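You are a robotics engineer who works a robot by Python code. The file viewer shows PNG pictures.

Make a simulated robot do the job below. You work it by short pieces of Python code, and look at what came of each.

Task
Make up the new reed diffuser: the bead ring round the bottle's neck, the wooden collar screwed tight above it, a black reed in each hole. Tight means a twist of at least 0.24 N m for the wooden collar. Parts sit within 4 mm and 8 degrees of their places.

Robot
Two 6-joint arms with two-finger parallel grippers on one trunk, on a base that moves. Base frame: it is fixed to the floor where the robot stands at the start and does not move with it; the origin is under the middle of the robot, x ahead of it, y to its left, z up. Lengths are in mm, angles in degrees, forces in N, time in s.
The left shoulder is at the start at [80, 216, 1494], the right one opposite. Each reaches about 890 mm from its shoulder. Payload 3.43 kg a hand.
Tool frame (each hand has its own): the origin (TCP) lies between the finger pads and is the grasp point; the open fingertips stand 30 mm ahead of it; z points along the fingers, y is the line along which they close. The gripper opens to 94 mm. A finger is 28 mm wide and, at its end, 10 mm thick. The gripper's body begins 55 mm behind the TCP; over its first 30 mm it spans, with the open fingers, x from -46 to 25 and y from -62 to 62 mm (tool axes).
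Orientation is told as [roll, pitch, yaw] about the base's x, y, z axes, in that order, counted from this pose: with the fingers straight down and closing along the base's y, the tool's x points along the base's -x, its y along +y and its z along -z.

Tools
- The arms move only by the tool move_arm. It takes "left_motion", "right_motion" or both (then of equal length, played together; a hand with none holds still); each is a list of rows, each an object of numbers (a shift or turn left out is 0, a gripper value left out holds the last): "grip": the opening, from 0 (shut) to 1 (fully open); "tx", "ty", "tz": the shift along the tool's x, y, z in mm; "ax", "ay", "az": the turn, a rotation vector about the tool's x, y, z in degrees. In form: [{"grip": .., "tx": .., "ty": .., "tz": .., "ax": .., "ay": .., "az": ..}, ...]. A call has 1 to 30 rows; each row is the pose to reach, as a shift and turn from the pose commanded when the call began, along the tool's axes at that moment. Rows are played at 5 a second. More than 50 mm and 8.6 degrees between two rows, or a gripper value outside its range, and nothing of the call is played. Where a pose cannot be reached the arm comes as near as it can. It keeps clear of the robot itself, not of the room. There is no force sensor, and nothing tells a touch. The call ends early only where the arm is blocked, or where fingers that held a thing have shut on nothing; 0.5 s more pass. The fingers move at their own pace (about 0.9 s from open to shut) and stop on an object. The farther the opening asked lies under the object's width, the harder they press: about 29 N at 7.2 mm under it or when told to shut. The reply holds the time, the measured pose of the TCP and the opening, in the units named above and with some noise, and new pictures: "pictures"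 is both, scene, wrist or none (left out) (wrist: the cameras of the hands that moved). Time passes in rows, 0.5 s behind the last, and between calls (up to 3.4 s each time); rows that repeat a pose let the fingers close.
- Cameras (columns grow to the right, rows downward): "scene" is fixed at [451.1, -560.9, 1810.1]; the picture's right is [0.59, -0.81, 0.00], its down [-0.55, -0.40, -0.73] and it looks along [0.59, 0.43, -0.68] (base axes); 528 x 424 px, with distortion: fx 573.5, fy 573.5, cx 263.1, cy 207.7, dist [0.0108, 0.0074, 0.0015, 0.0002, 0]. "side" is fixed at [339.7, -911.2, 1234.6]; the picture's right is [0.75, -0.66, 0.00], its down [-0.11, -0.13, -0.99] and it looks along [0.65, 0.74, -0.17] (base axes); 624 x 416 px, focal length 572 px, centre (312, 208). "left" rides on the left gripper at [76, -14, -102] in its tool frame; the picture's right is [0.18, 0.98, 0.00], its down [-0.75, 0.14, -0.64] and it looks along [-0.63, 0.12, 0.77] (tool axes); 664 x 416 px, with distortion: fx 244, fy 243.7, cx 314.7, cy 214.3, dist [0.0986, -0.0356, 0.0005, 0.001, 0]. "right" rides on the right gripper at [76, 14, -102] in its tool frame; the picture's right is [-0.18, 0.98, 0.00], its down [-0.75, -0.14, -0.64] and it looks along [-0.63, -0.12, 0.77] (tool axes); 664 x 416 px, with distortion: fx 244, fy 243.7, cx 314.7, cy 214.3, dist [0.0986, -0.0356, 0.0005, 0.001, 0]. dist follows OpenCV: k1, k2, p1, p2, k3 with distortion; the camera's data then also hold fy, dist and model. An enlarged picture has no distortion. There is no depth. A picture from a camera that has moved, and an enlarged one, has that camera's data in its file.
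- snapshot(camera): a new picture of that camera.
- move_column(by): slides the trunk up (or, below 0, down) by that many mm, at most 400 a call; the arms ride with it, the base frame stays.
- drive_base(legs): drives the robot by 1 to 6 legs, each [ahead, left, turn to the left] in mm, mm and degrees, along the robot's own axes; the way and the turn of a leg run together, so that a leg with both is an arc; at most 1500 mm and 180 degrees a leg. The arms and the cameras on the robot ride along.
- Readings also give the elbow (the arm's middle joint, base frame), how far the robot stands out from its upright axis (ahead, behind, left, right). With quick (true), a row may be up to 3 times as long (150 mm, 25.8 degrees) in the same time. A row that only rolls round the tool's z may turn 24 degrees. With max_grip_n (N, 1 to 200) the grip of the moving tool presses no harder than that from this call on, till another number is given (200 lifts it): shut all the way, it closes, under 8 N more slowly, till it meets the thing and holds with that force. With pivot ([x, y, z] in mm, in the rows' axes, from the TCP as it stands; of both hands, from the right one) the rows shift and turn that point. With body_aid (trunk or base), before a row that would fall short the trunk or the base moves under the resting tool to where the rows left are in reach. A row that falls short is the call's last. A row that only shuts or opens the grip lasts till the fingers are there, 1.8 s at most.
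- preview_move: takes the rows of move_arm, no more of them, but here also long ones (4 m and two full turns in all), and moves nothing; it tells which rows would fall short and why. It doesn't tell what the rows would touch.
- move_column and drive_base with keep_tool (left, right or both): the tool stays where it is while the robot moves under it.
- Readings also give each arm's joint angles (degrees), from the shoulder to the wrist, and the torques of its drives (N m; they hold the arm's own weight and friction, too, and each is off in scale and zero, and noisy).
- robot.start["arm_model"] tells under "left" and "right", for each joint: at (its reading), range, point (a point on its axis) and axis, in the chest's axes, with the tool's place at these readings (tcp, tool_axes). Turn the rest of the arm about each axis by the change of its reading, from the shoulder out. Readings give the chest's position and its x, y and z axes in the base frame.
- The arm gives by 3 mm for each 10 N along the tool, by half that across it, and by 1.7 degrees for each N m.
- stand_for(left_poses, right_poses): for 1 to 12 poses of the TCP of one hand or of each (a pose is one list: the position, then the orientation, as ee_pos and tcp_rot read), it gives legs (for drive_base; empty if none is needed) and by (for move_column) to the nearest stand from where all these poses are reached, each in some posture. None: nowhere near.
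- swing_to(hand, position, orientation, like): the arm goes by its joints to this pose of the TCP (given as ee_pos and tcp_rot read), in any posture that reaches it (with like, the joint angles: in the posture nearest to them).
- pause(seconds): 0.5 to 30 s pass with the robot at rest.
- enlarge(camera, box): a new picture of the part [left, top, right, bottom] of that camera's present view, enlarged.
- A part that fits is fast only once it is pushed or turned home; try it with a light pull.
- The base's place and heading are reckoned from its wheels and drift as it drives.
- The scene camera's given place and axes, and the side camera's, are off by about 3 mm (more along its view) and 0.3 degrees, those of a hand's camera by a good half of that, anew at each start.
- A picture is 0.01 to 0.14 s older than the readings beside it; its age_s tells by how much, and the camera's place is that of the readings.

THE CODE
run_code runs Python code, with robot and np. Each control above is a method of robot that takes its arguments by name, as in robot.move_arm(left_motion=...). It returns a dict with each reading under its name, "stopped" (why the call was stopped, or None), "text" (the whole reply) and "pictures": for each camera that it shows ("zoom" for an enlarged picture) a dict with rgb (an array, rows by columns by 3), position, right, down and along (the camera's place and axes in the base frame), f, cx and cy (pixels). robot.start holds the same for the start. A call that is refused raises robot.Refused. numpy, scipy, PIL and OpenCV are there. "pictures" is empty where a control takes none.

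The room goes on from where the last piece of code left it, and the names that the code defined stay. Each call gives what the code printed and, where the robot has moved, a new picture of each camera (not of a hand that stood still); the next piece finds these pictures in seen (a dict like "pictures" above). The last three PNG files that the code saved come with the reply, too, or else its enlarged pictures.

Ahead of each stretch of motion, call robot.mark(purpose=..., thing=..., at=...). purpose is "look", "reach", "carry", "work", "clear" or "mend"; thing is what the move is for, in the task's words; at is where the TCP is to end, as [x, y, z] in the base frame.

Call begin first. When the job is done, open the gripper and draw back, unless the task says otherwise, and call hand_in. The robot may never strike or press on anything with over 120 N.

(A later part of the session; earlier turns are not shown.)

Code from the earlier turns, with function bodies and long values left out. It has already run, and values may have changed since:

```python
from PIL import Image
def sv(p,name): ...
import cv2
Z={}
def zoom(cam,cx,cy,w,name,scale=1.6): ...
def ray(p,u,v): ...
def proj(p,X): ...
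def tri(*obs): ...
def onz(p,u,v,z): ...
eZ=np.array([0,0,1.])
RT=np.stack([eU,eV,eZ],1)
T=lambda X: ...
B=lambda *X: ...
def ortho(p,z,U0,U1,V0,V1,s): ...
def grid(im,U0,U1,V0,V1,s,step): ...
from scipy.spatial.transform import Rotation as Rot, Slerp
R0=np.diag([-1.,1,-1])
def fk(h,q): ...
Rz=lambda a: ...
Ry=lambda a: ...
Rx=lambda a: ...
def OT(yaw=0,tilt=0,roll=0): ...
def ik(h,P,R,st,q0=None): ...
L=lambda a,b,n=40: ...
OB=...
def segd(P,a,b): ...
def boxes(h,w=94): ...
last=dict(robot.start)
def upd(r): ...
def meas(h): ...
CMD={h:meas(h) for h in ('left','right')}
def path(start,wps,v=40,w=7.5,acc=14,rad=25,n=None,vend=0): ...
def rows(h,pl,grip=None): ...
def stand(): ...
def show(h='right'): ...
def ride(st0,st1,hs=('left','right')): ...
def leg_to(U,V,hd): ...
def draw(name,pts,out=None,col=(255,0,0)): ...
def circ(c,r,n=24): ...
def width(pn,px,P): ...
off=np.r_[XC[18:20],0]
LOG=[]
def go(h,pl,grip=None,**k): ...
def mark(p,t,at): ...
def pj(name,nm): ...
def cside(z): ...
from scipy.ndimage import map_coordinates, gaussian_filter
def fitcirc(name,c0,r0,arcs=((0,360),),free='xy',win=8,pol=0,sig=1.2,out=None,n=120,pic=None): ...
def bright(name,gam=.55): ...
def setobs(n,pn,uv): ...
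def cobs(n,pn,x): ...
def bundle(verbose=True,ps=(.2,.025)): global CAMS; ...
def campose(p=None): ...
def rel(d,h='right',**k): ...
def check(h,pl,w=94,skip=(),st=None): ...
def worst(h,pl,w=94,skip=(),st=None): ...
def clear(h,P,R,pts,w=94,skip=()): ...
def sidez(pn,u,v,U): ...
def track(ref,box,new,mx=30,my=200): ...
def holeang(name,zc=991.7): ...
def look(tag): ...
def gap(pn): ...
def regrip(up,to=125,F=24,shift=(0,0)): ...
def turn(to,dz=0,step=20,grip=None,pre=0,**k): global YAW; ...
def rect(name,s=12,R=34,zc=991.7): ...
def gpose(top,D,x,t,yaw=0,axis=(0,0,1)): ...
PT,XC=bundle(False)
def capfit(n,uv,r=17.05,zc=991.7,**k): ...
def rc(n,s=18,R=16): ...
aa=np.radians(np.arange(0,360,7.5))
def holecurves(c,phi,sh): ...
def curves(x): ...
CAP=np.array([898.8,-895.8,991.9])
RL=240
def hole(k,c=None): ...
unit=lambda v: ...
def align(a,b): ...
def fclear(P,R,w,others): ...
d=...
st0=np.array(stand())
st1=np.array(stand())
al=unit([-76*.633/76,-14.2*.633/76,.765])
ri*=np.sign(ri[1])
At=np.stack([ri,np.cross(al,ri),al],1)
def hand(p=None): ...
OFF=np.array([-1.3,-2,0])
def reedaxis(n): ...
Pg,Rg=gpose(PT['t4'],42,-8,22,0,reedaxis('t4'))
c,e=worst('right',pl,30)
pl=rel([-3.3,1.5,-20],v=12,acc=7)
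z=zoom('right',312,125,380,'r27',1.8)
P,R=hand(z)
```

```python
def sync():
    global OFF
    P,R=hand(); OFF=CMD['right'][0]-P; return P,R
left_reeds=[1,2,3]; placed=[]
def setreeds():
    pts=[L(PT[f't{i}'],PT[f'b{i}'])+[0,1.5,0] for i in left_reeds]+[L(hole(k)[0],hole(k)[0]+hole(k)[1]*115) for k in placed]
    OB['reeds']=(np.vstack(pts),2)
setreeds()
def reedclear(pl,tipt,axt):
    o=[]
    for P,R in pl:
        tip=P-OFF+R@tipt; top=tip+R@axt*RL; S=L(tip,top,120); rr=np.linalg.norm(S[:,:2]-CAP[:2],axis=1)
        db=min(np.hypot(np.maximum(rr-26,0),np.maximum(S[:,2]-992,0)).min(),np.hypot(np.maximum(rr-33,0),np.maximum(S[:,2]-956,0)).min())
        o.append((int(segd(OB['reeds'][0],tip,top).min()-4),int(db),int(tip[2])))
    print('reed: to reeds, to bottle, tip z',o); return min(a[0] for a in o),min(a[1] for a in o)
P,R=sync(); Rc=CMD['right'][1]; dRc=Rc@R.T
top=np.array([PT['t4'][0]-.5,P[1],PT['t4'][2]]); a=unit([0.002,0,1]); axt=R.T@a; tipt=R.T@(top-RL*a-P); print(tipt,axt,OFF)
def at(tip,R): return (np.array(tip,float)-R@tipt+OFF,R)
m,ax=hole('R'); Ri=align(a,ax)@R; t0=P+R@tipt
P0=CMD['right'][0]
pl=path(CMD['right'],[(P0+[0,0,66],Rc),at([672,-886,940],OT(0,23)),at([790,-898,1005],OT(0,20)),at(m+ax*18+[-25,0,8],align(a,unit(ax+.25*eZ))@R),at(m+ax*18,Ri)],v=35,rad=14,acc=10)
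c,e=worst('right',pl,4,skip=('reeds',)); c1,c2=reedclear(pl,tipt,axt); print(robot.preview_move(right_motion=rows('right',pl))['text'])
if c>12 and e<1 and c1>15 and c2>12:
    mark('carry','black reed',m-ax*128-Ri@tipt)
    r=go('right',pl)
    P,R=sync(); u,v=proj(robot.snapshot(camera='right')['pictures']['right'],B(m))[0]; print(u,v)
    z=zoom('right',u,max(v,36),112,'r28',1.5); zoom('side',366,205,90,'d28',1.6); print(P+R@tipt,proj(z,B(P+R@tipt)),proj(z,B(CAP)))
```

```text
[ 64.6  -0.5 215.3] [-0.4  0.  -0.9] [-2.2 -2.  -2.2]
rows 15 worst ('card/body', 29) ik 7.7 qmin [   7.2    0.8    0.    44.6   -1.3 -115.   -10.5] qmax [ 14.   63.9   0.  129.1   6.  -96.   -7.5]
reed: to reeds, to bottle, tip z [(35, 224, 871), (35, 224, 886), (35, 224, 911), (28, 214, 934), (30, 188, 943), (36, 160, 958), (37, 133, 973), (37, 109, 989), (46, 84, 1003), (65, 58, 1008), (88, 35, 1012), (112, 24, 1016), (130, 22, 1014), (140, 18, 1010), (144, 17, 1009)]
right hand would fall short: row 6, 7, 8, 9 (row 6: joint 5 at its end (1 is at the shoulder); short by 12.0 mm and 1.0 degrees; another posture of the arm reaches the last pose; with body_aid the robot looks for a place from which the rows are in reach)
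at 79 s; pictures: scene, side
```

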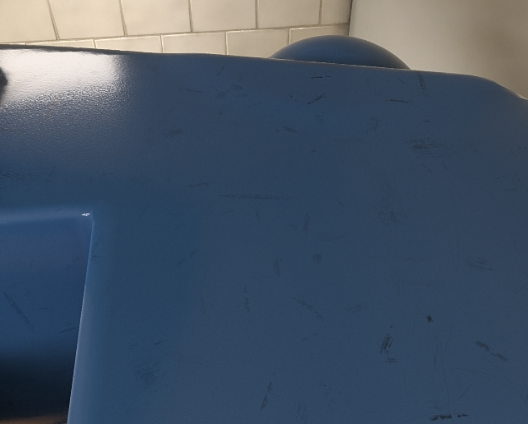

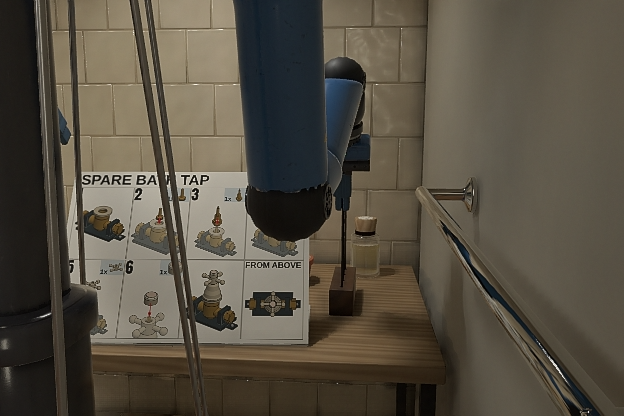

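```python
pl=path(CMD['right'],[(P0+[0,0,64],Rc),at([675,-886,932],OT(0,23)),at([770,-898,958],OT(0,22)),at([840,-903,1014],OT(0,17)),at(m+ax*18+[-22,0,6],align(a,unit(ax+.2*eZ))@R),at(m+ax*18,Ri)],v=35,rad=14,acc=10)
c,e=worst('right',pl,4,skip=('reeds',)); c1,c2=reedclear(pl,tipt,axt); pv=robot.preview_move(right_motion=rows('right',pl))['text']; print(pv)
def shots(tag):
    global z,P,R
    P,R=sync(); u,v=proj(robot.snapshot(camera='right')['pictures']['right'],B(m))[0]
    z=zoom('right',u,max(v,36),112,'r'+tag,1.5); zoom('side',366,205,90,'d'+tag,1.6); print('tip by model',P+R@tipt,proj(z,B(P+R@tipt)),'cap px',proj(z,B(CAP)))
if c>12 and e<1 and c1>15 and c2>12 and 'every row' in pv:
    mark('carry','black reed',m-ax*128-Ri@tipt)
    r=go('right',pl); shots('28')
```

```text
rows 15 worst ('card/body', 29) ik 0.0 qmin [   7.2    0.8    0.    44.6   -1.3 -114.3  -10.6] qmax [ 14.   63.9   0.  128.6   5.9 -96.   -7.5]
reed: to reeds, to bottle, tip z [(35, 224, 871), (35, 224, 886), (35, 224, 911), (27, 211, 930), (30, 183, 934), (35, 151, 942), (40, 119, 951), (41, 90, 962), (53, 71, 980), (69, 52, 998), (89, 35, 1013), (112, 23, 1015), (129, 21, 1013), (140, 18, 1010), (144, 17, 1009)]
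every row is in reach
right P [ 924.2 -890.8 1232.3] cmd [ 920.1 -893.7 1231.2] rpy [ -2.7 -12.3   0.9] w 2.8 q [7.6, 63.5, 0.0, 45.3, -0.9, -96.1, -8.1] tau [-0.36, 26.16, 0.32, 6.62, -0.09, 0.17, 0.0] stand [ 149.8 -583.7 1493.7    0. ] stopped None
tip by model [ 904.3 -902.4 1008.3] [[527.3 151.6]] cap px [[578.7  34.5]]
at 82 s; pictures: scene, right, side, r28.png, d28.png
```

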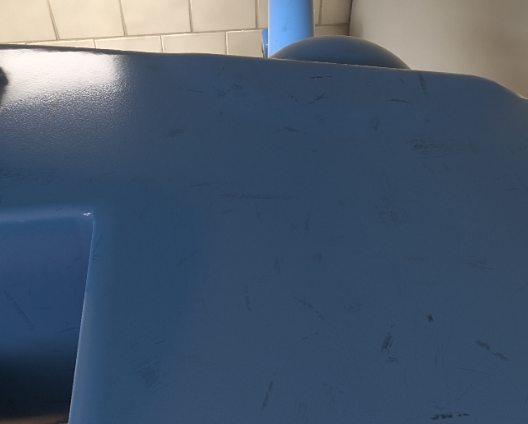

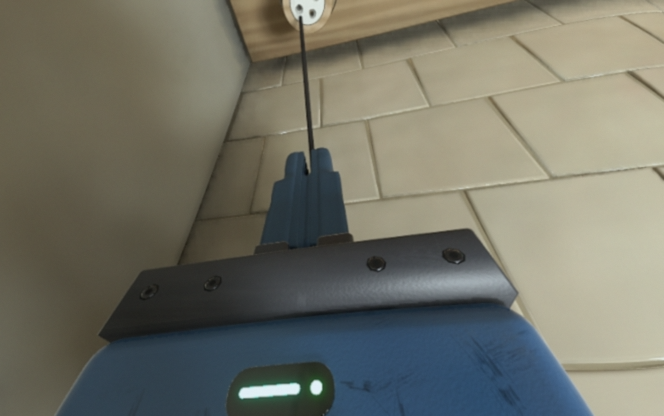

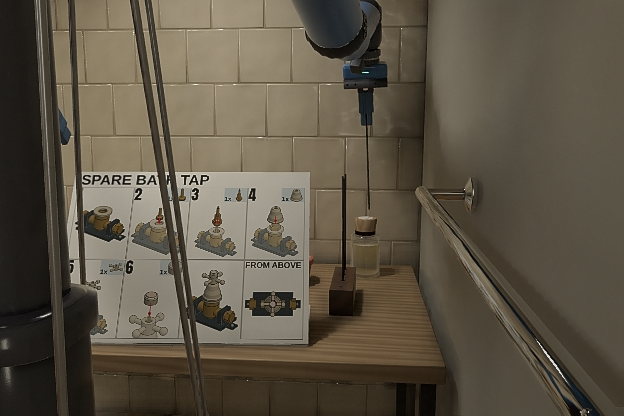

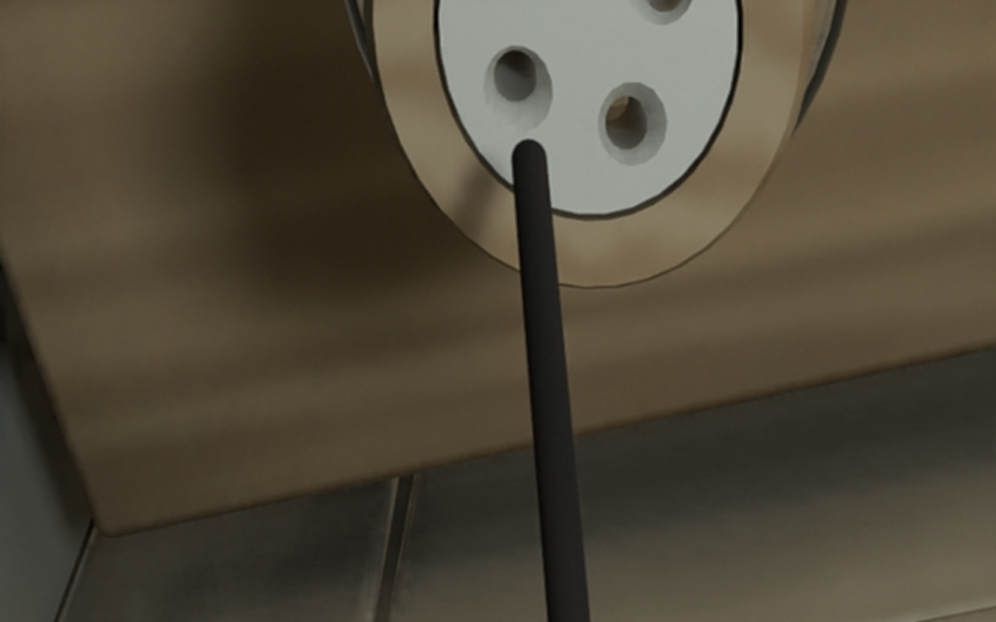

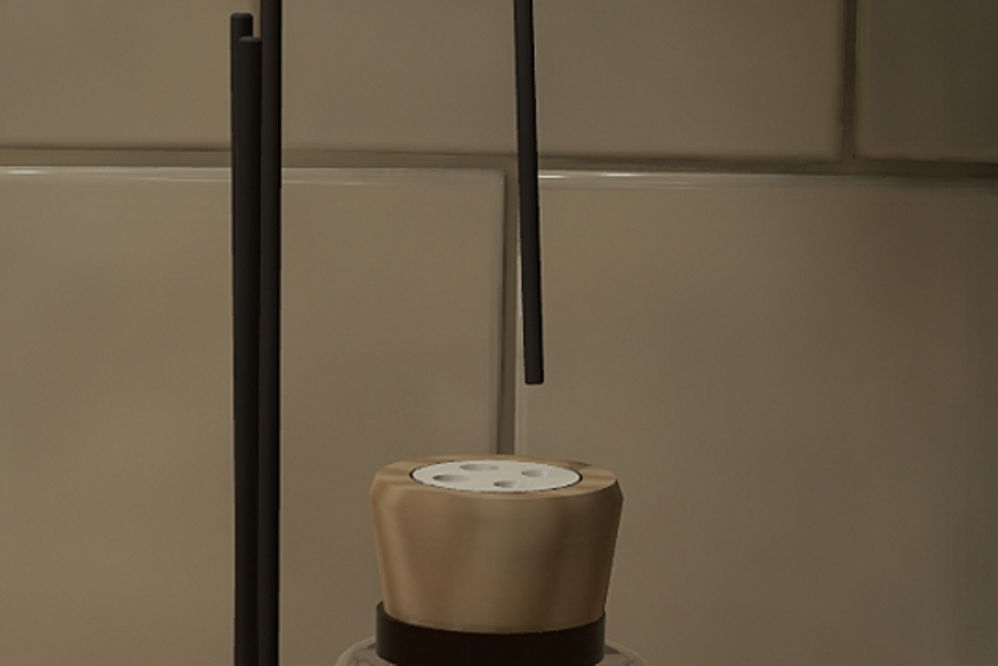

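```python
def anchor(name,arcs=((0,360),),win=12,out=None):
    p=cside(Z[name]) if name[0]=='d' else dict(Z[name])
    h,w=p['rgb'].shape[:2]; a=np.arange(0,360,3); uv=proj(p,circ(CAP,17.55,120)@RT.T); ok=(uv[:,1]>14)&(uv[:,1]<h-14)
    x=fitcirc(name,CAP,17.6,arcs=[(t,t+1) for t in a[ok]],free='xy' if name[0]=='r' else 'yz',pol=1,win=win,pic=p,out=out)
    p['position']=p['position']+B(CAP-x[:3]); return p
def findtip(p,tip,axis,lim=25):
    g=p['rgb'].astype(float).mean(2); uv=proj(p,np.array([tip,tip+axis*10])@RT.T); d=unit(uv[1]-uv[0]); n=np.array([-d[1],d[0]])
    e1=unit(np.cross(axis,[0,1,0])); e2=np.cross(axis,e1); rim=np.vstack([tip+1.5*(np.cos(aa)[:,None]*e1+np.sin(aa)[:,None]*e2),tip+.45*axis+1.95*(np.cos(aa)[:,None]*e1+np.sin(aa)[:,None]*e2)])
    q=proj(p,rim@RT.T)-uv[0]; ext=-(q@d).min(); hw=(q@n).max()
    s=np.arange(-lim-ext,lim+70,.5); t=np.arange(-lim-hw-6,lim+hw+6,.5); Q=uv[0]+s[:,None,None]*d+t[None,:,None]*n
    I=np.log(map_coordinates(g,[Q[...,1],Q[...,0]],order=1,mode='nearest')+8); pr=np.gradient(gaussian_filter(np.median(I[s>lim],0),2)); k=int(round(hw*2))
    sc=np.minimum(-pr[:-2*k],pr[2*k:]); j=sc.argmax()+k
    col=gaussian_filter(I[:,j-5:j+6].mean(1),1); lev=np.median(col[s>lim]); i=np.where((col>lev+.3)&(s<lim))[0].max()
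    return uv[0]+(s[i]+ext)*d+t[j]*n
def measure(tag,guess=None,lim=25):
    ims=[bright('r'+tag,.8),bright('d'+tag,.8)]
    pr_=anchor('r'+tag,out=ims[0]); pd_=anchor('d'+tag,out=ims[1],win=8); P,R=hand(Z['r'+tag]); tip=P+R@tipt+T(pr_['position']-Z['r'+tag]['position']); axis=R@axt
    if guess is not None: tip=T(tri((pr_,*guess[0]),(pd_,*guess[1]))[0])
    a=findtip(pr_,tip,axis,lim); b=findtip(pd_,tip,axis,lim); X,res=tri((pr_,*a),(pd_,*b)); X=T(X)
    cr=[]
    for im,p,uv in zip(ims,(pr_,pd_),(a,b)):
        for q,col in ((uv,(0,255,0)),(proj(p,B(m))[0],(255,0,255))): cv2.circle(im,tuple((q*8).astype(int).tolist()),14,col,-1,cv2.LINE_AA,3)
        u,v=proj(p,B(CAP))[0].astype(int); v0=max(0,v-200); cr.append(cv2.resize(im[v0:v0+330,u-170:u+170],(560,544),interpolation=cv2.INTER_CUBIC))
    Image.fromarray(np.hstack(cr)).save('tip.png')
    import os
    for f in ('r'+tag,'d'+tag):
        if os.path.exists(f+'.png'): os.remove(f+'.png')
    d=X-m; print('tip',X,res,'model',tip,'along',round(d@ax,1),'off axis',d-(d@ax)*ax); return X,tip
X,tm=measure('28')
```

```text
r28 circle [ 899.06 -894.79  991.9    17.6 ] res px 0.16
d28 circle [ 898.8  -896.32  991.16   17.6 ] res px 0.04
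tip [ 904.1 -903.2 1010.6] [0.1, 0.1] model [ 904.1 -903.4 1008.3] along 18.9 off axis [-0.8  0.7  0.1]
at 82 s; pictures: tip.png
```

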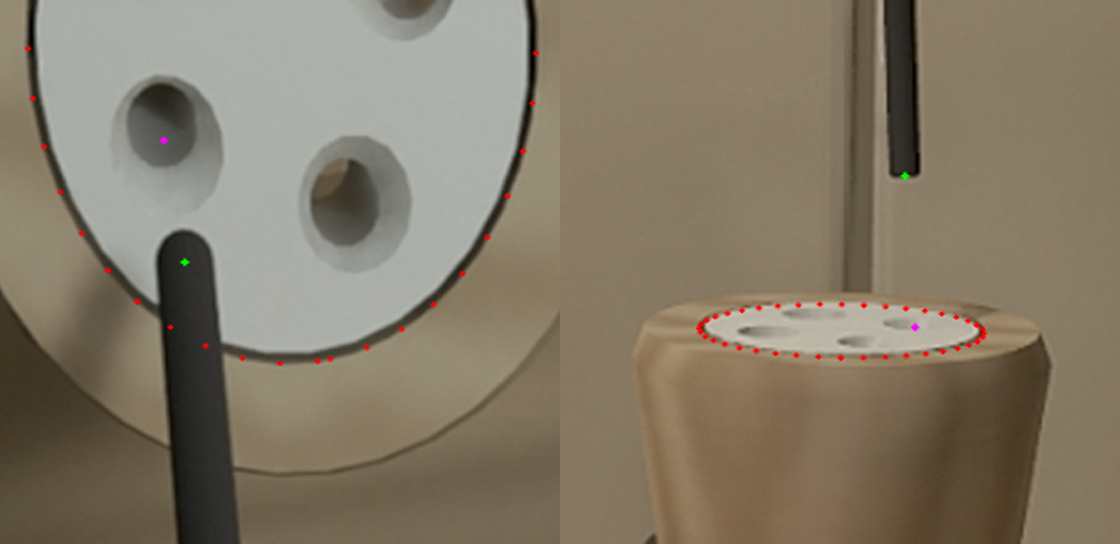

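```python
RL=238
def update_tip(X,tm):
    global tipt,axt
    P,R=hand(); topt=tipt+axt*220; tipt=tipt+R.T@(X-tm); axt=unit(topt-tipt)
update_tip(X,tm)
r=go('right',rel(m+ax*1.5-X,v=8,acc=4)); shots('29'); X,tm=measure('29',lim=16)
d=X-m; off=d-(d@ax)*ax
if np.linalg.norm(off)<1.1:
    P0=CMD['right'][0]
    r=go('right',path(CMD['right'],[(P0-off-ax*3,CMD['right'][1]),(P0+(m-ax*25-X),CMD['right'][1])],v=6,acc=2,rad=2)); depth=25
    zoom('side',366,230,130,'d30',1.6); zoom('right',303,50,150,'r30',1.2)
```

```text
right P [ 921.7 -891.9 1214.3] cmd [ 918.  -895.3 1214. ] rpy [ -2.7 -12.3   0.9] w 2.8 q [7.7, 62.1, 0.0, 45.0, -0.9, -94.4, -8.1] tau [-0.25, 26.41, 0.31, 6.63, -0.06, 0.1, -0.05] stand [ 150.  -583.6 1493.7    0. ] stopped None
tip by model [ 904.3 -902.2  993.1] [[527.9 158.8]] cap px [[574.4  82.9]]
r29 circle [ 900.46 -894.1   991.9    17.6 ] res px 0.15
d29 circle [ 898.8  -896.32  991.2    17.6 ] res px 0.1
Traceback (most recent call last):
  File "code57", line 7, in <module>
    r=go('right',rel(m+ax*1.5-X,v=8,acc=4)); shots('29'); X,tm=measure('29',lim=16)
                                                               ~~~~~~~^^^^^^^^^^^^^
  File "code56", line 20, in measure
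    a=findtip(pr_,tip,axis,lim); b=findtip(pd_,tip,axis,lim); X,res=tri((pr_,*a),(pd_,*b)); X=T(X)
  File "code56", line 14, in findtip
    col=gaussian_filter(I[:,j-5:j+6].mean(1),1); lev=np.median(col[s>lim]); i=np.where((col>lev+.3)&(s<lim))[0].max()
                                                                              ~~~~~~~~~~~~~~~~~~~~~~~~~~~~~~~~~~~~~^^
ValueError: zero-size array to reduction operation maximum which has no identity
at 83 s; pictures: scene, right, side, r29.png, d29.png
```

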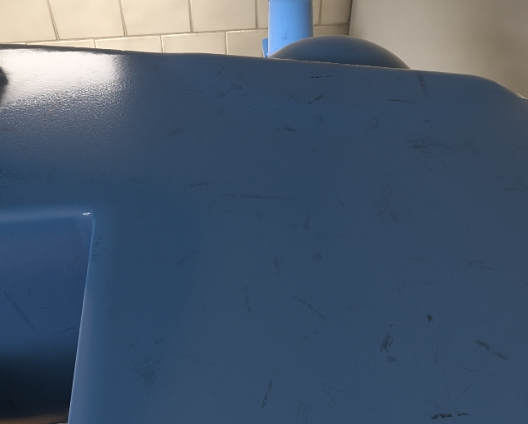

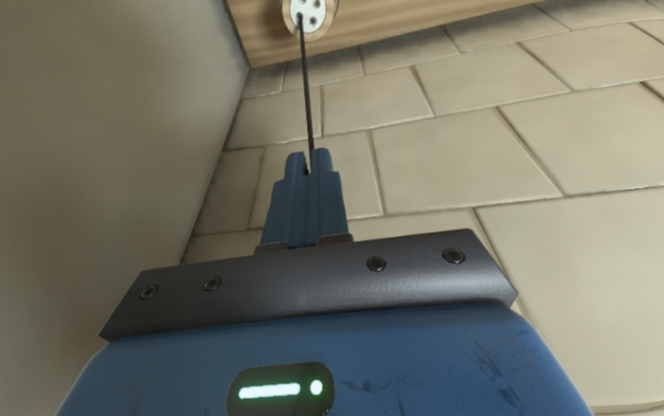

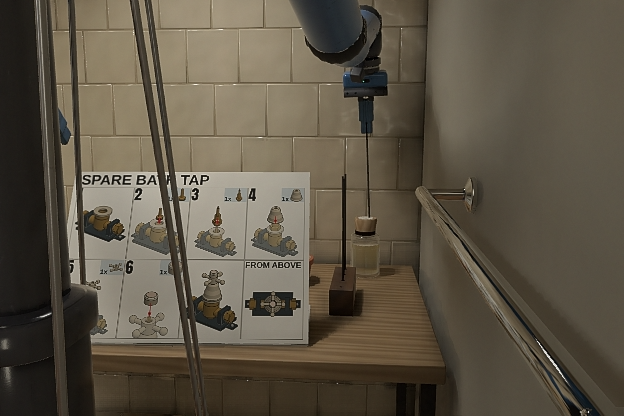

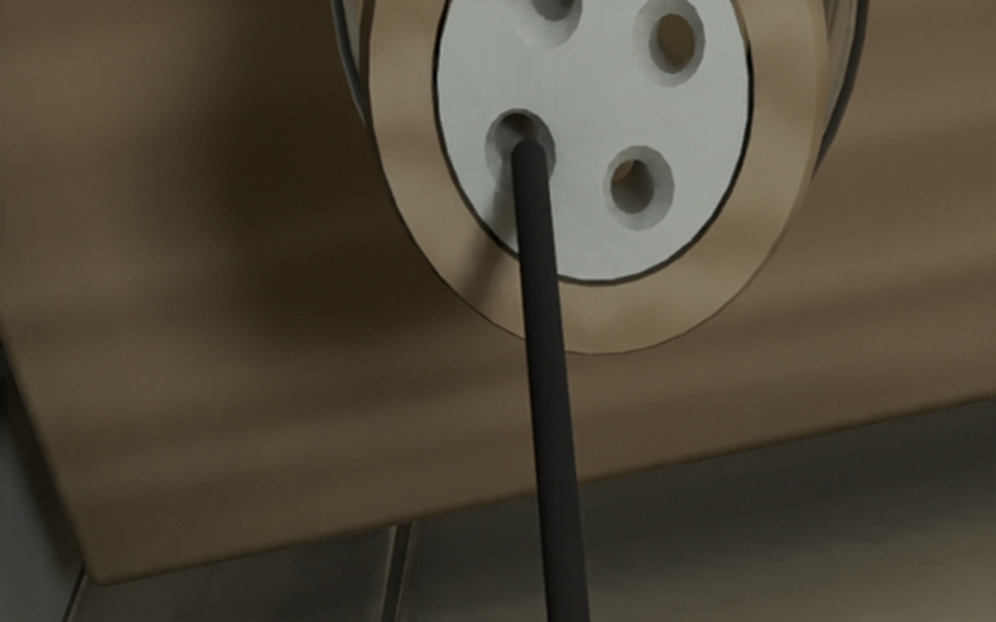

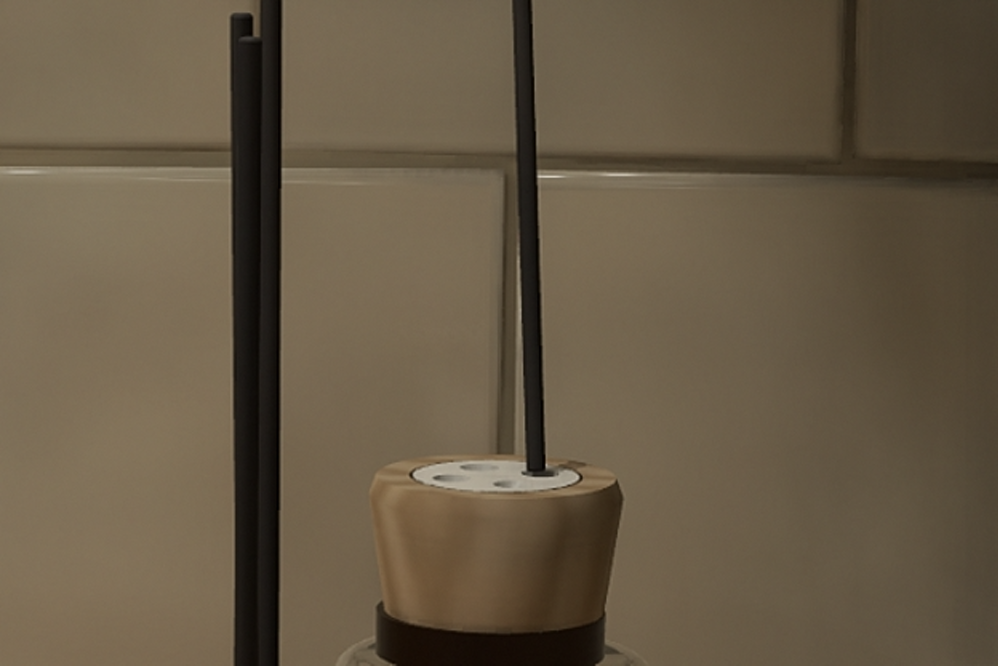

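```python
def quicktip(tag):
    pr_=anchor('r'+tag,win=20); P,R=hand(Z['r'+tag]); X=P+R@tipt+T(pr_['position']-Z['r'+tag]['position']); d=X-m; off=d-(d@ax)*ax
    print('tip',X,'along',round(d@ax,1),'off',off); return X,off
X,off=quicktip('29')
def enter(X,off,dep=25):
    global depth
    P0,R_=CMD['right']; r=go('right',path(CMD['right'],[(P0-off-ax*2,R_),(P0+(m-ax*dep-X),R_)],v=6,acc=2,rad=2)); depth=dep
if np.linalg.norm(off)<1.6:
    enter(X,off); zoom('side',366,230,130,'d30',1.6); zoom('right',303,50,150,'r30',1.2)
```

```text
r29 circle [ 900.46 -894.1   991.9    17.6 ] res px 0.22
tip [ 902.6 -903.9  993.1] along 1.4 off [ 0.6  0.9 -0.2]
right P [ 916.8 -894.4 1190.3] cmd [ 913.1 -897.7 1188.1] rpy [ -2.7 -12.3   0.9] w 2.8 q [8.0, 59.6, 0.0, 45.6, -0.8, -92.5, -8.4] tau [-0.3, 26.54, 0.61, 6.21, -0.13, 0.19, 0.02] stand [ 149.8 -583.6 1493.7    0. ] stopped None
at 85 s; pictures: scene, right, side, d30.png, r30.png
```

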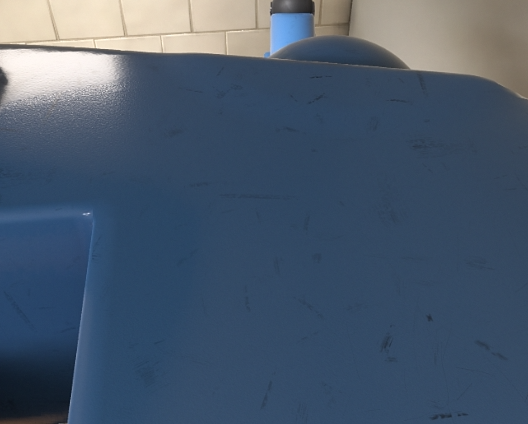

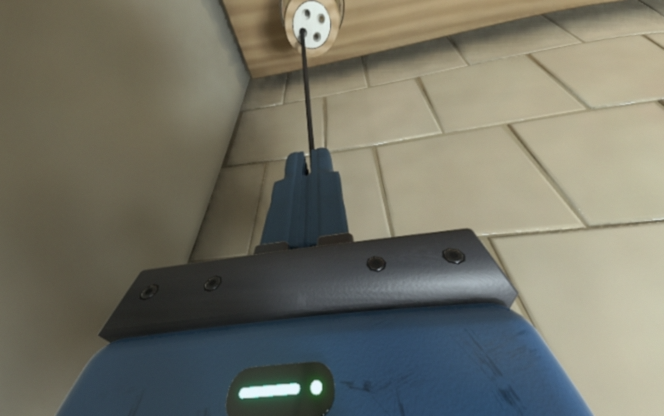

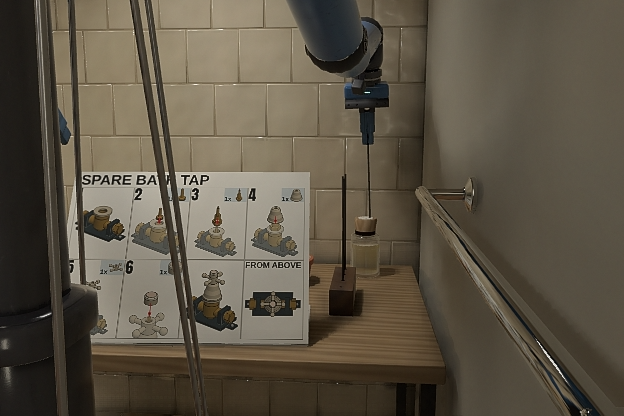

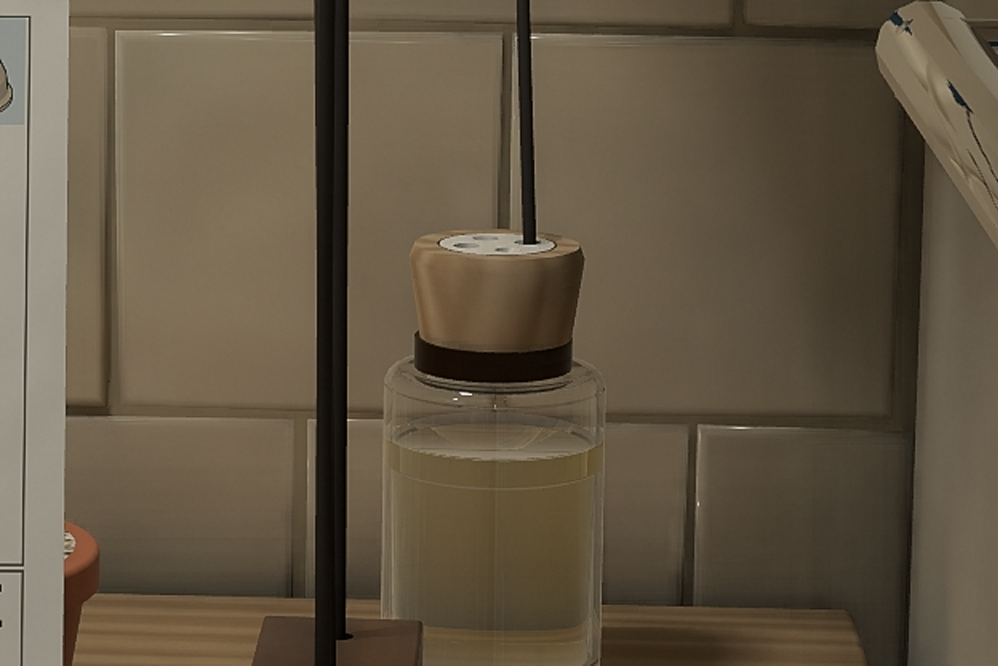

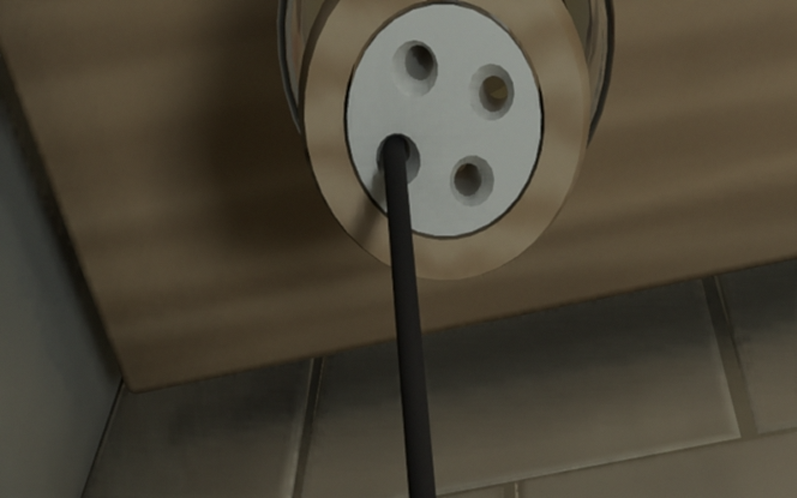

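```python
r=go('right',rel(-ax*(120-depth),v=14,acc=5)); depth=120
zoom('side',366,246,104,'d31',1.8); zoom('right',312,120,220,'r31',1.2)
print('floor',sidez('db',617,766,898.2-30),'table',sidez('db',617,807,898.2-33))
```

```text
right P [ 900.3 -899.1 1096.2] cmd [ 897.4 -902.8 1094.6] rpy [ -2.7 -12.4   0.9] w 2.8 q [8.6, 53.1, 0.0, 42.1, -0.7, -82.4, -8.8] tau [0.0, 25.14, 0.49, 6.65, -0.15, 0.08, -0.02] stand [ 150.  -583.6 1493.7    0. ] stopped None
floor [ 868.2 -897.8  867.4] table [ 865.2 -898.   860.3]
at 88 s; pictures: scene, right, side, d31.png, r31.png
```

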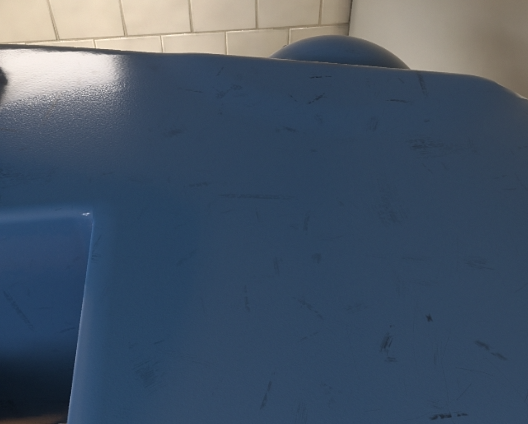

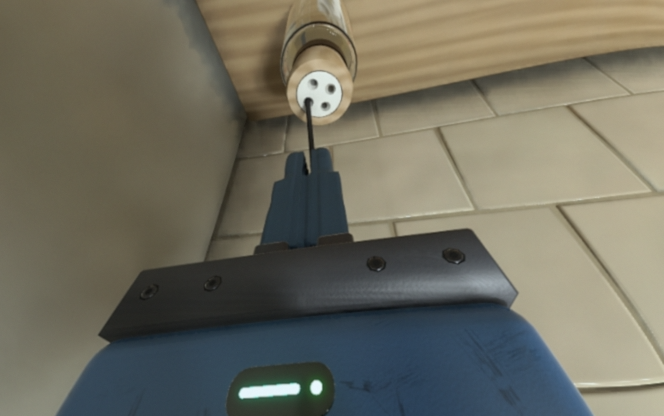

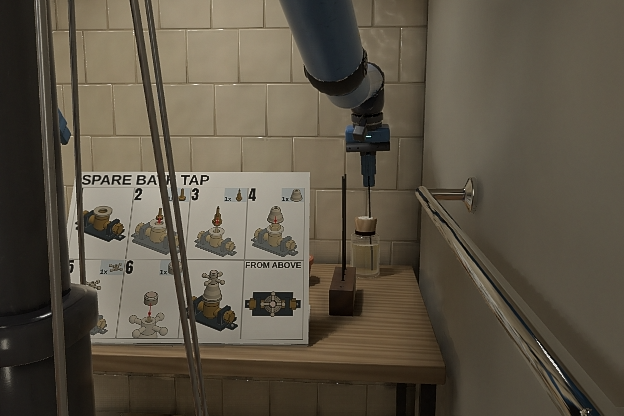

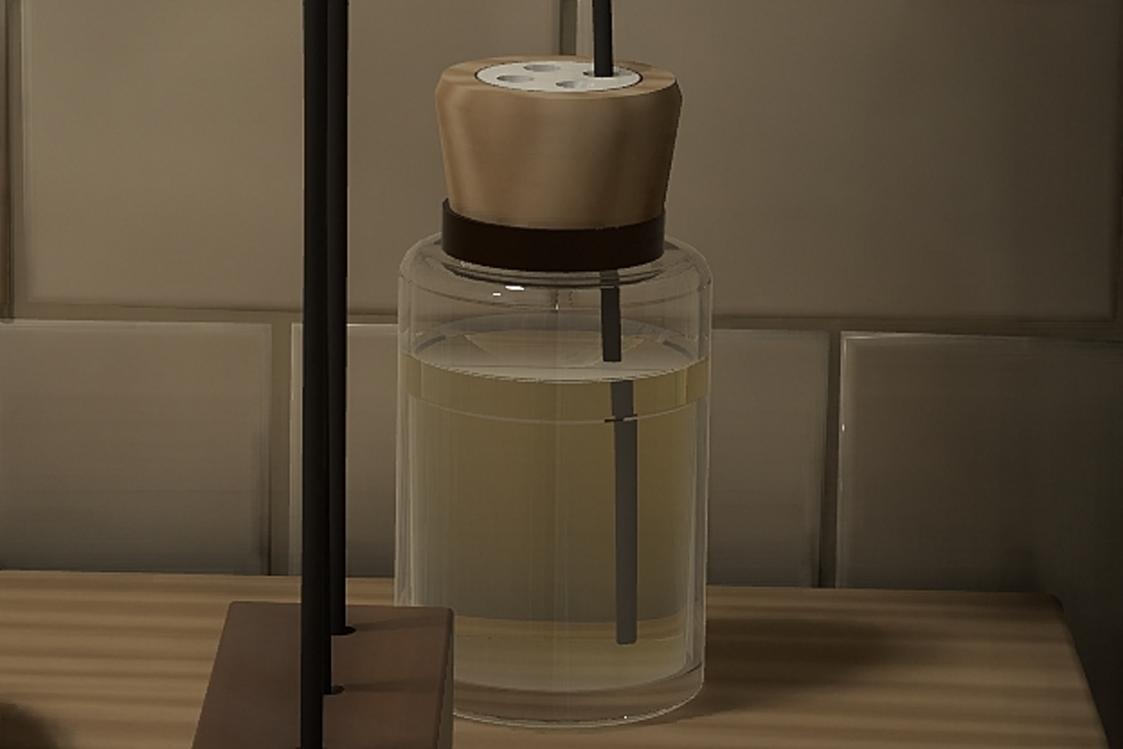

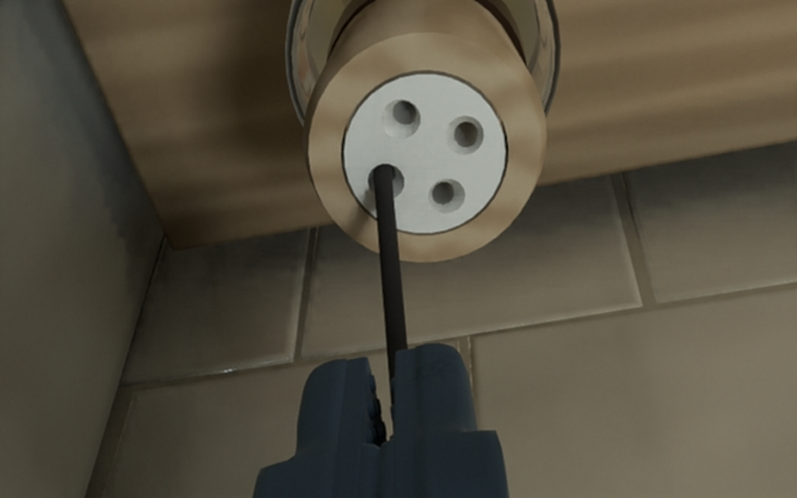

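```python
pl=rel(-ax*6,v=4,acc=3); r=go('right',pl); zoom('side',366,262,104,'d32',1.3)
mark('clear','black reed',CMD['right'][0]-OFF)
r=go('right',[CMD['right']],[16]); zoom('side',366,262,104,'d33',1.3); zoom('right',312,165,240,'r33',1.3)
```

```text
right P [ 900.  -898.9 1089.7] cmd [ 896.4 -903.1 1088.7] rpy [ -2.6 -12.3   0.8] w 2.8 q [8.7, 53.1, 0.0, 40.7, -0.6, -81.1, -8.9] tau [0.29, 25.42, 0.42, 6.48, -0.1, 0.18, -0.1] stand [ 149.9 -583.5 1493.7    0. ] stopped None
right P [ 899.7 -899.  1089.9] cmd [ 896.4 -903.1 1088.7] rpy [ -2.6 -12.3   0.8] w 15.9 q [8.7, 53.0, 0.0, 40.9, -0.6, -81.3, -8.9] tau [-0.78, 25.39, 0.37, 6.32, -0.15, 0.15, 0.03] stand [ 149.8 -583.6 1493.7   -0.1] stopped None
at 89 s; pictures: scene, right, side, d32.png, d33.png, r33.png
```

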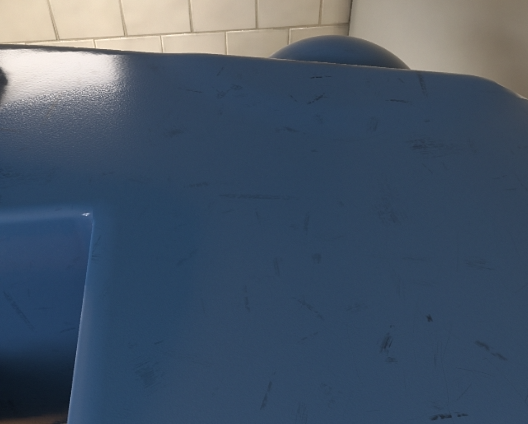

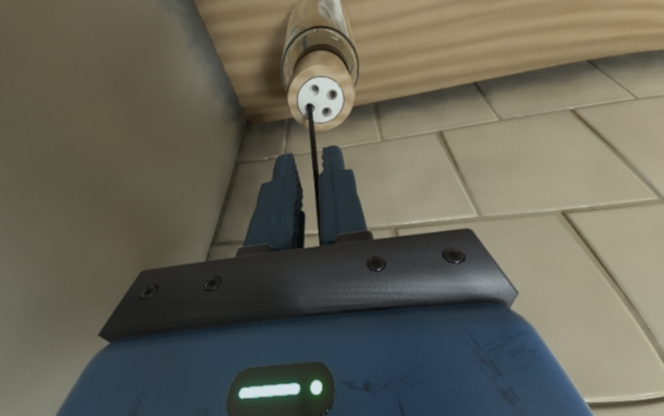

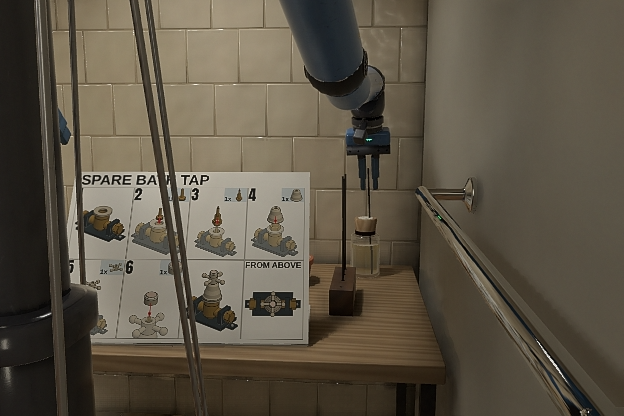

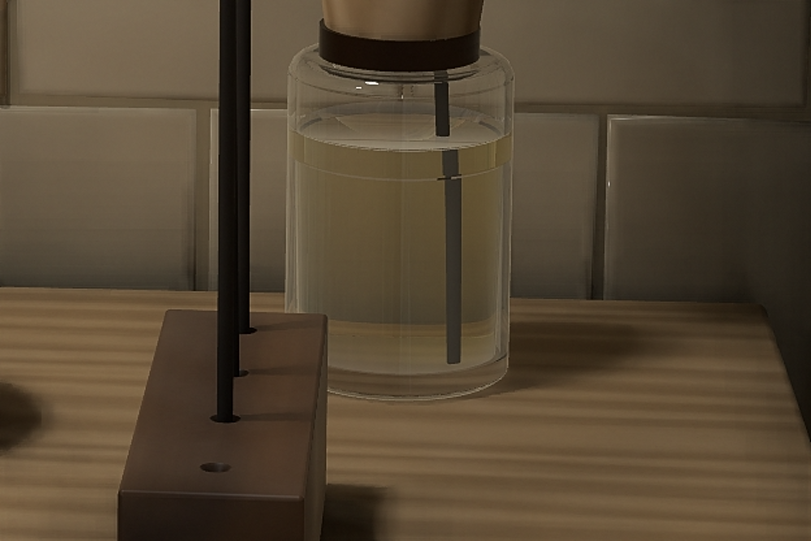

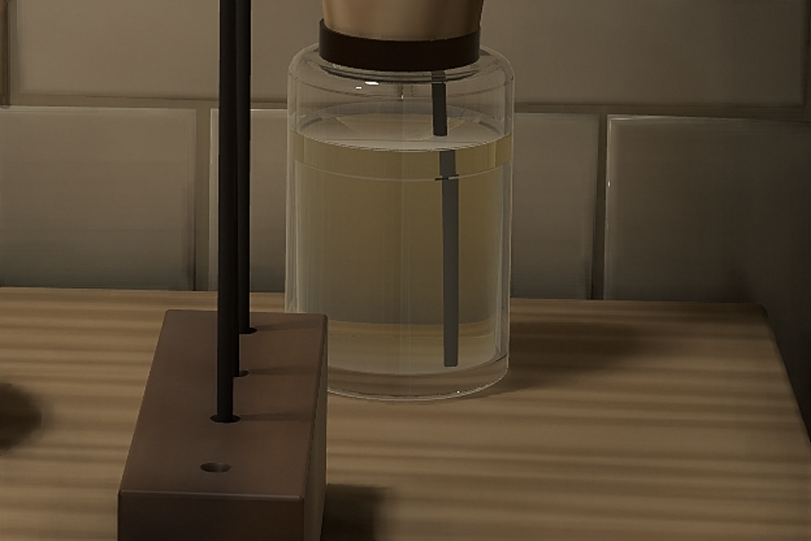

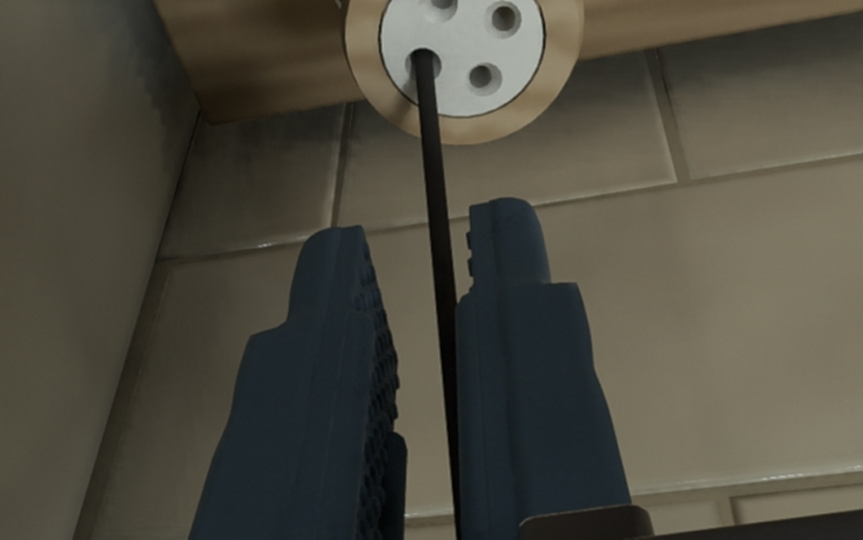

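```python
placed=['R']; OFFg=np.array([-3.3,-1.8,-2])
def to_reed(i,D,x_,t):
    global Pg,Rg
    n=f't{i}'; Pg,Rg=gpose(PT[n],D,x_,t,0,reedaxis(n)); Pg[1]=PT[f'b{i}'][1]; Pc=Pg+OFFg
    P0,R_=CMD['right']; out=P0+ax*48+R_[:,0]*22
    pl=path(CMD['right'],[(out,R_),([Pc[0]+45,Pc[1]-4,1162],Rg),([Pc[0],Pc[1],1146],Rg),(Pc,Rg)],v=38,rad=20,acc=12)
    setreeds(); g=[None if np.linalg.norm(p[0]-P0)<62 and k<len(pl)/2 else 28 for k,p in enumerate(pl)]; k=g.index(28)
    worst('right',pl[:k],16); c,e=worst('right',pl[k:],28); pv=robot.preview_move(right_motion=rows('right',pl))['text']
    if c>6 and e<1 and 'every row' in pv:
        mark('reach','black reed',Pg); go('right',pl,g)
        z=zoom('right',312,130,400,'rg',1.8); P,R=hand(z); print('hand',P,'wanted',Pg); draw('rg',[PT[n],PT[f'b{i}'],P+R@[x_,0,31]]); zoom('side',344,205,200,'dg',1.5)
    else: print(pv)
to_reed(3,33,-8,20)
```

```text
rows 3 worst ('reeds/f2', 5) ik 0.0 qmin [  8.   48.4   0.   41.3  -1.1 -92.9  -8.9] qmax [  8.   53.3   0.   57.4  -0.9 -82.   -8.7]
rows 9 worst ('reeds/f1', 11) ik 0.0 qmin [   7.7    8.6    0.    72.4   -0.2 -112.9   -8.6] qmax [  8.   41.1   0.  119.    3.  -99.3  -6.3]
right P [ 669.2 -854.  1098. ] cmd [ 665.3 -855.9 1097.3] rpy [  0.4 -19.8  -0.1] w 28.0 q [8.8, 8.5, 0.0, 116.3, 3.3, -105.1, -7.1] tau [-0.65, 12.56, 0.6, 6.35, -0.07, 0.15, 0.05] stand [ 149.5 -583.6 1493.7    0. ] stopped None
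hand [ 667.6 -853.2 1097.7] wanted [ 668.6 -854.1 1099.3]
at 92 s; pictures: scene, right, side, rg.png, dg.png
```

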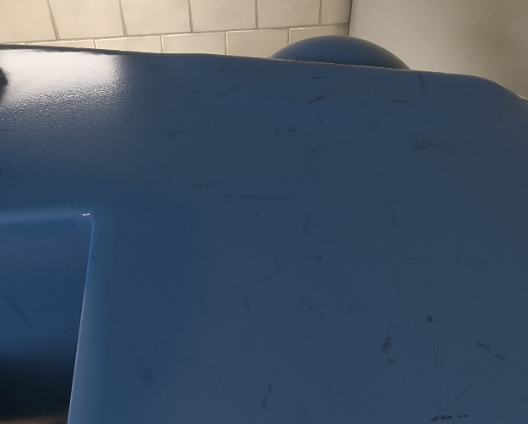

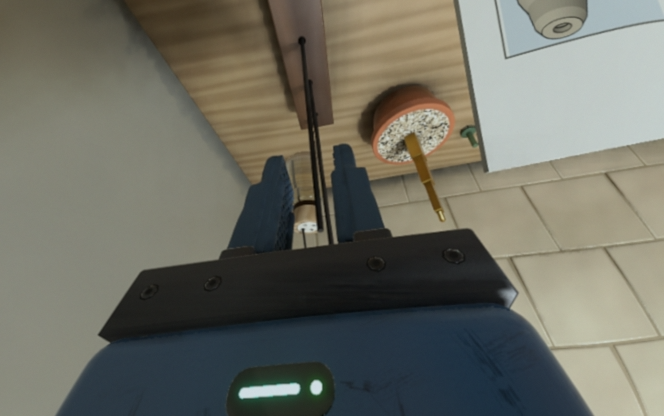

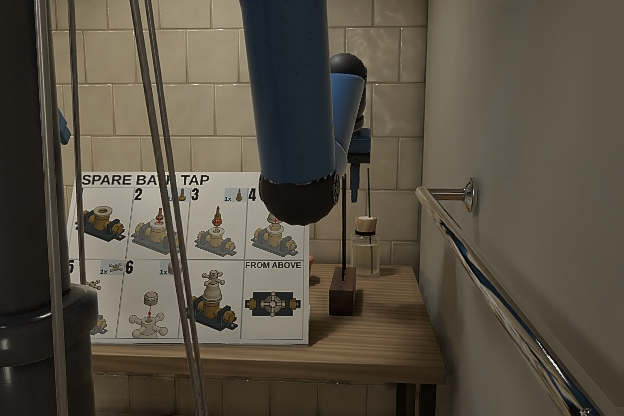

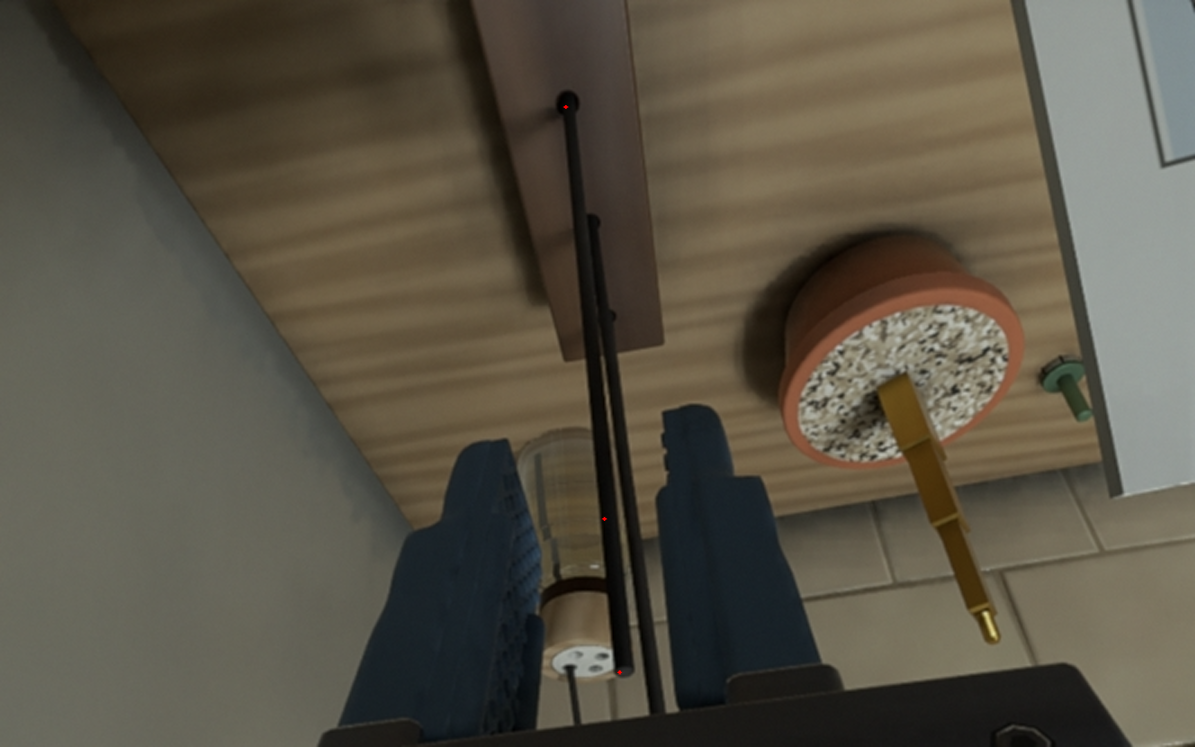

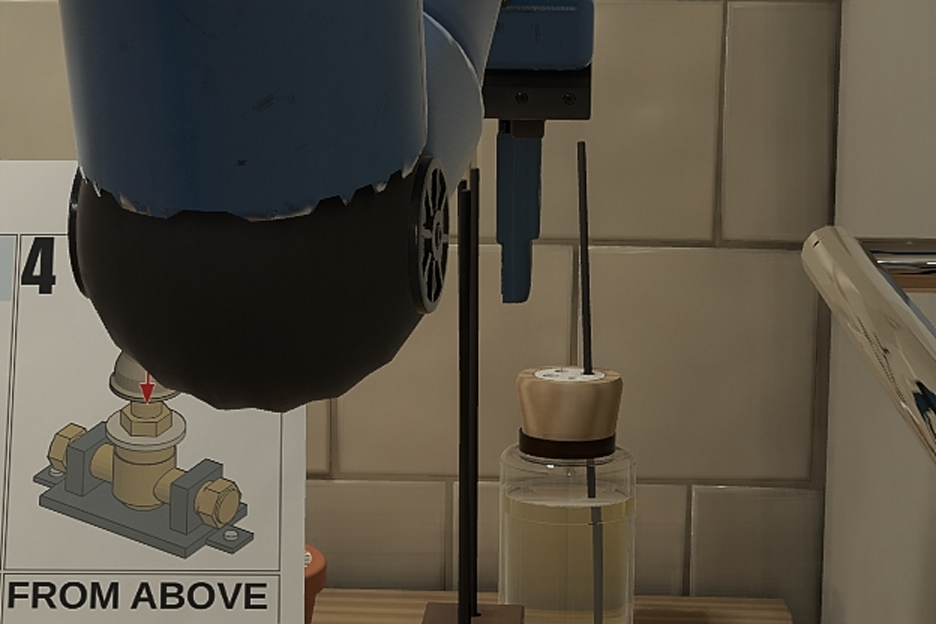

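```python
def grip_reed(i):
    global tipt,axt,a,Rg_
    go('right',[CMD['right']],[0],max_grip_n=20)
    P,R=sync(); n=f't{i}'; a=reedaxis(n); a=unit(a-(a@R[:,1])*R[:,1]); topt=R.T@(PT[n]-[.5,0,0]-P); topt[1]=0; axt=R.T@a; tipt=topt-RL*axt; Rg_=R; print('top in tool',topt,'tip',tipt)
def carry(i,k,yaw,mid,run=True):
    global m,ax
    if i in left_reeds: left_reeds.remove(i)
    setreeds(); m,ax=hole(k); Ru=Rz(yaw)@align(a,eZ)@Rg_; dR=CMD['right'][1]@Rg_.T; Ri=dR@align(eZ,ax)@Ru; P0,Rc=CMD['right']
    fin=(m+ax*12-align(eZ,ax)@Ru@tipt+OFF,Ri)
    pl=path(CMD['right'],[(P0+a*58,Rc)]+[at(p,R_) for p,R_ in mid]+[(fin[0]+ax*8+[-14,0,2],Ri),fin],v=35,rad=14,acc=10)
    c,e=worst('right',pl,4); c1,c2=reedclear(pl,tipt,axt); pv=robot.preview_move(right_motion=rows('right',pl))['text']; print(pv)
    if run and c>12 and e<1 and c1>=4 and c2>8 and 'every row' in pv and last['right_grip_width']>1.5:
        mark('carry','black reed',m-ax*127-Ri@tipt); go('right',pl); return True
grip_reed(3)
if carry(3,'F',-25,[([705,-886,930],OT(0,22)),([785,-892,955],OT(-6,22)),([845,-892,1014],OT(-18,22,-5))]):
    shots('34'); X,tm=measure('34')
```

```text
right P [ 669.2 -852.1 1098. ] cmd [ 665.3 -855.9 1097.3] rpy [  0.3 -19.8  -0.1] w 2.3 q [8.7, 8.6, 0.0, 116.2, 3.2, -105.0, -7.1] tau [-0.86, 12.37, 0.55, 5.65, 0.09, 0.12, -0.01] stand [ 149.6 -583.6 1493.7    0. ] stopped None
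top in tool [-21.3   0.   -1.1] tip [ 63.2   0.  221.4]
rows 13 worst ('card/body', 21) ik 0.0 qmin [  -1.7    8.8    0.    77.2  -18.7 -113.6   -8.7] qmax [ 12.2  45.5   0.  120.2   4.4 -99.6  18.4]
reed: to reeds, to bottle, tip z [(31, 185, 873), (30, 185, 888), (30, 184, 913), (28, 170, 928), (30, 141, 936), (32, 108, 946), (37, 77, 958), (51, 59, 980), (65, 40, 1002), (39, 23, 1013), (15, 21, 1013), (9, 15, 1007), (9, 11, 1003)]
every row is in reach
right P [ 879.9 -842.5 1228.8] cmd [ 875.4 -846.7 1227. ] rpy [ -8.1 -27.6 -21.6] w 3.0 q [-1.5, 45.7, 0.0, 77.4, -18.5, -99.9, 18.2] tau [-0.38, 22.49, 0.35, 6.34, -0.37, 0.26, -0.07] stand [ 149.8 -583.8 1493.1    0. ] stopped None
tip by model [ 907.1 -889.3 1004.4] [[519.  163.5]] cap px [[437.1  61.5]]
r34 circle [ 898.01 -894.89  991.9    17.6 ] res px 0.17
d34 circle [ 898.8  -896.32  991.18   17.6 ] res px 0.04
tip [ 906.8 -890.2 1003.5] [0.2, 0.2] model [ 907.9 -890.2 1004.4] along 12.0 off axis [-0.5  0.6 -0.1]
at 96 s; pictures: scene, right, side, tip.png
```

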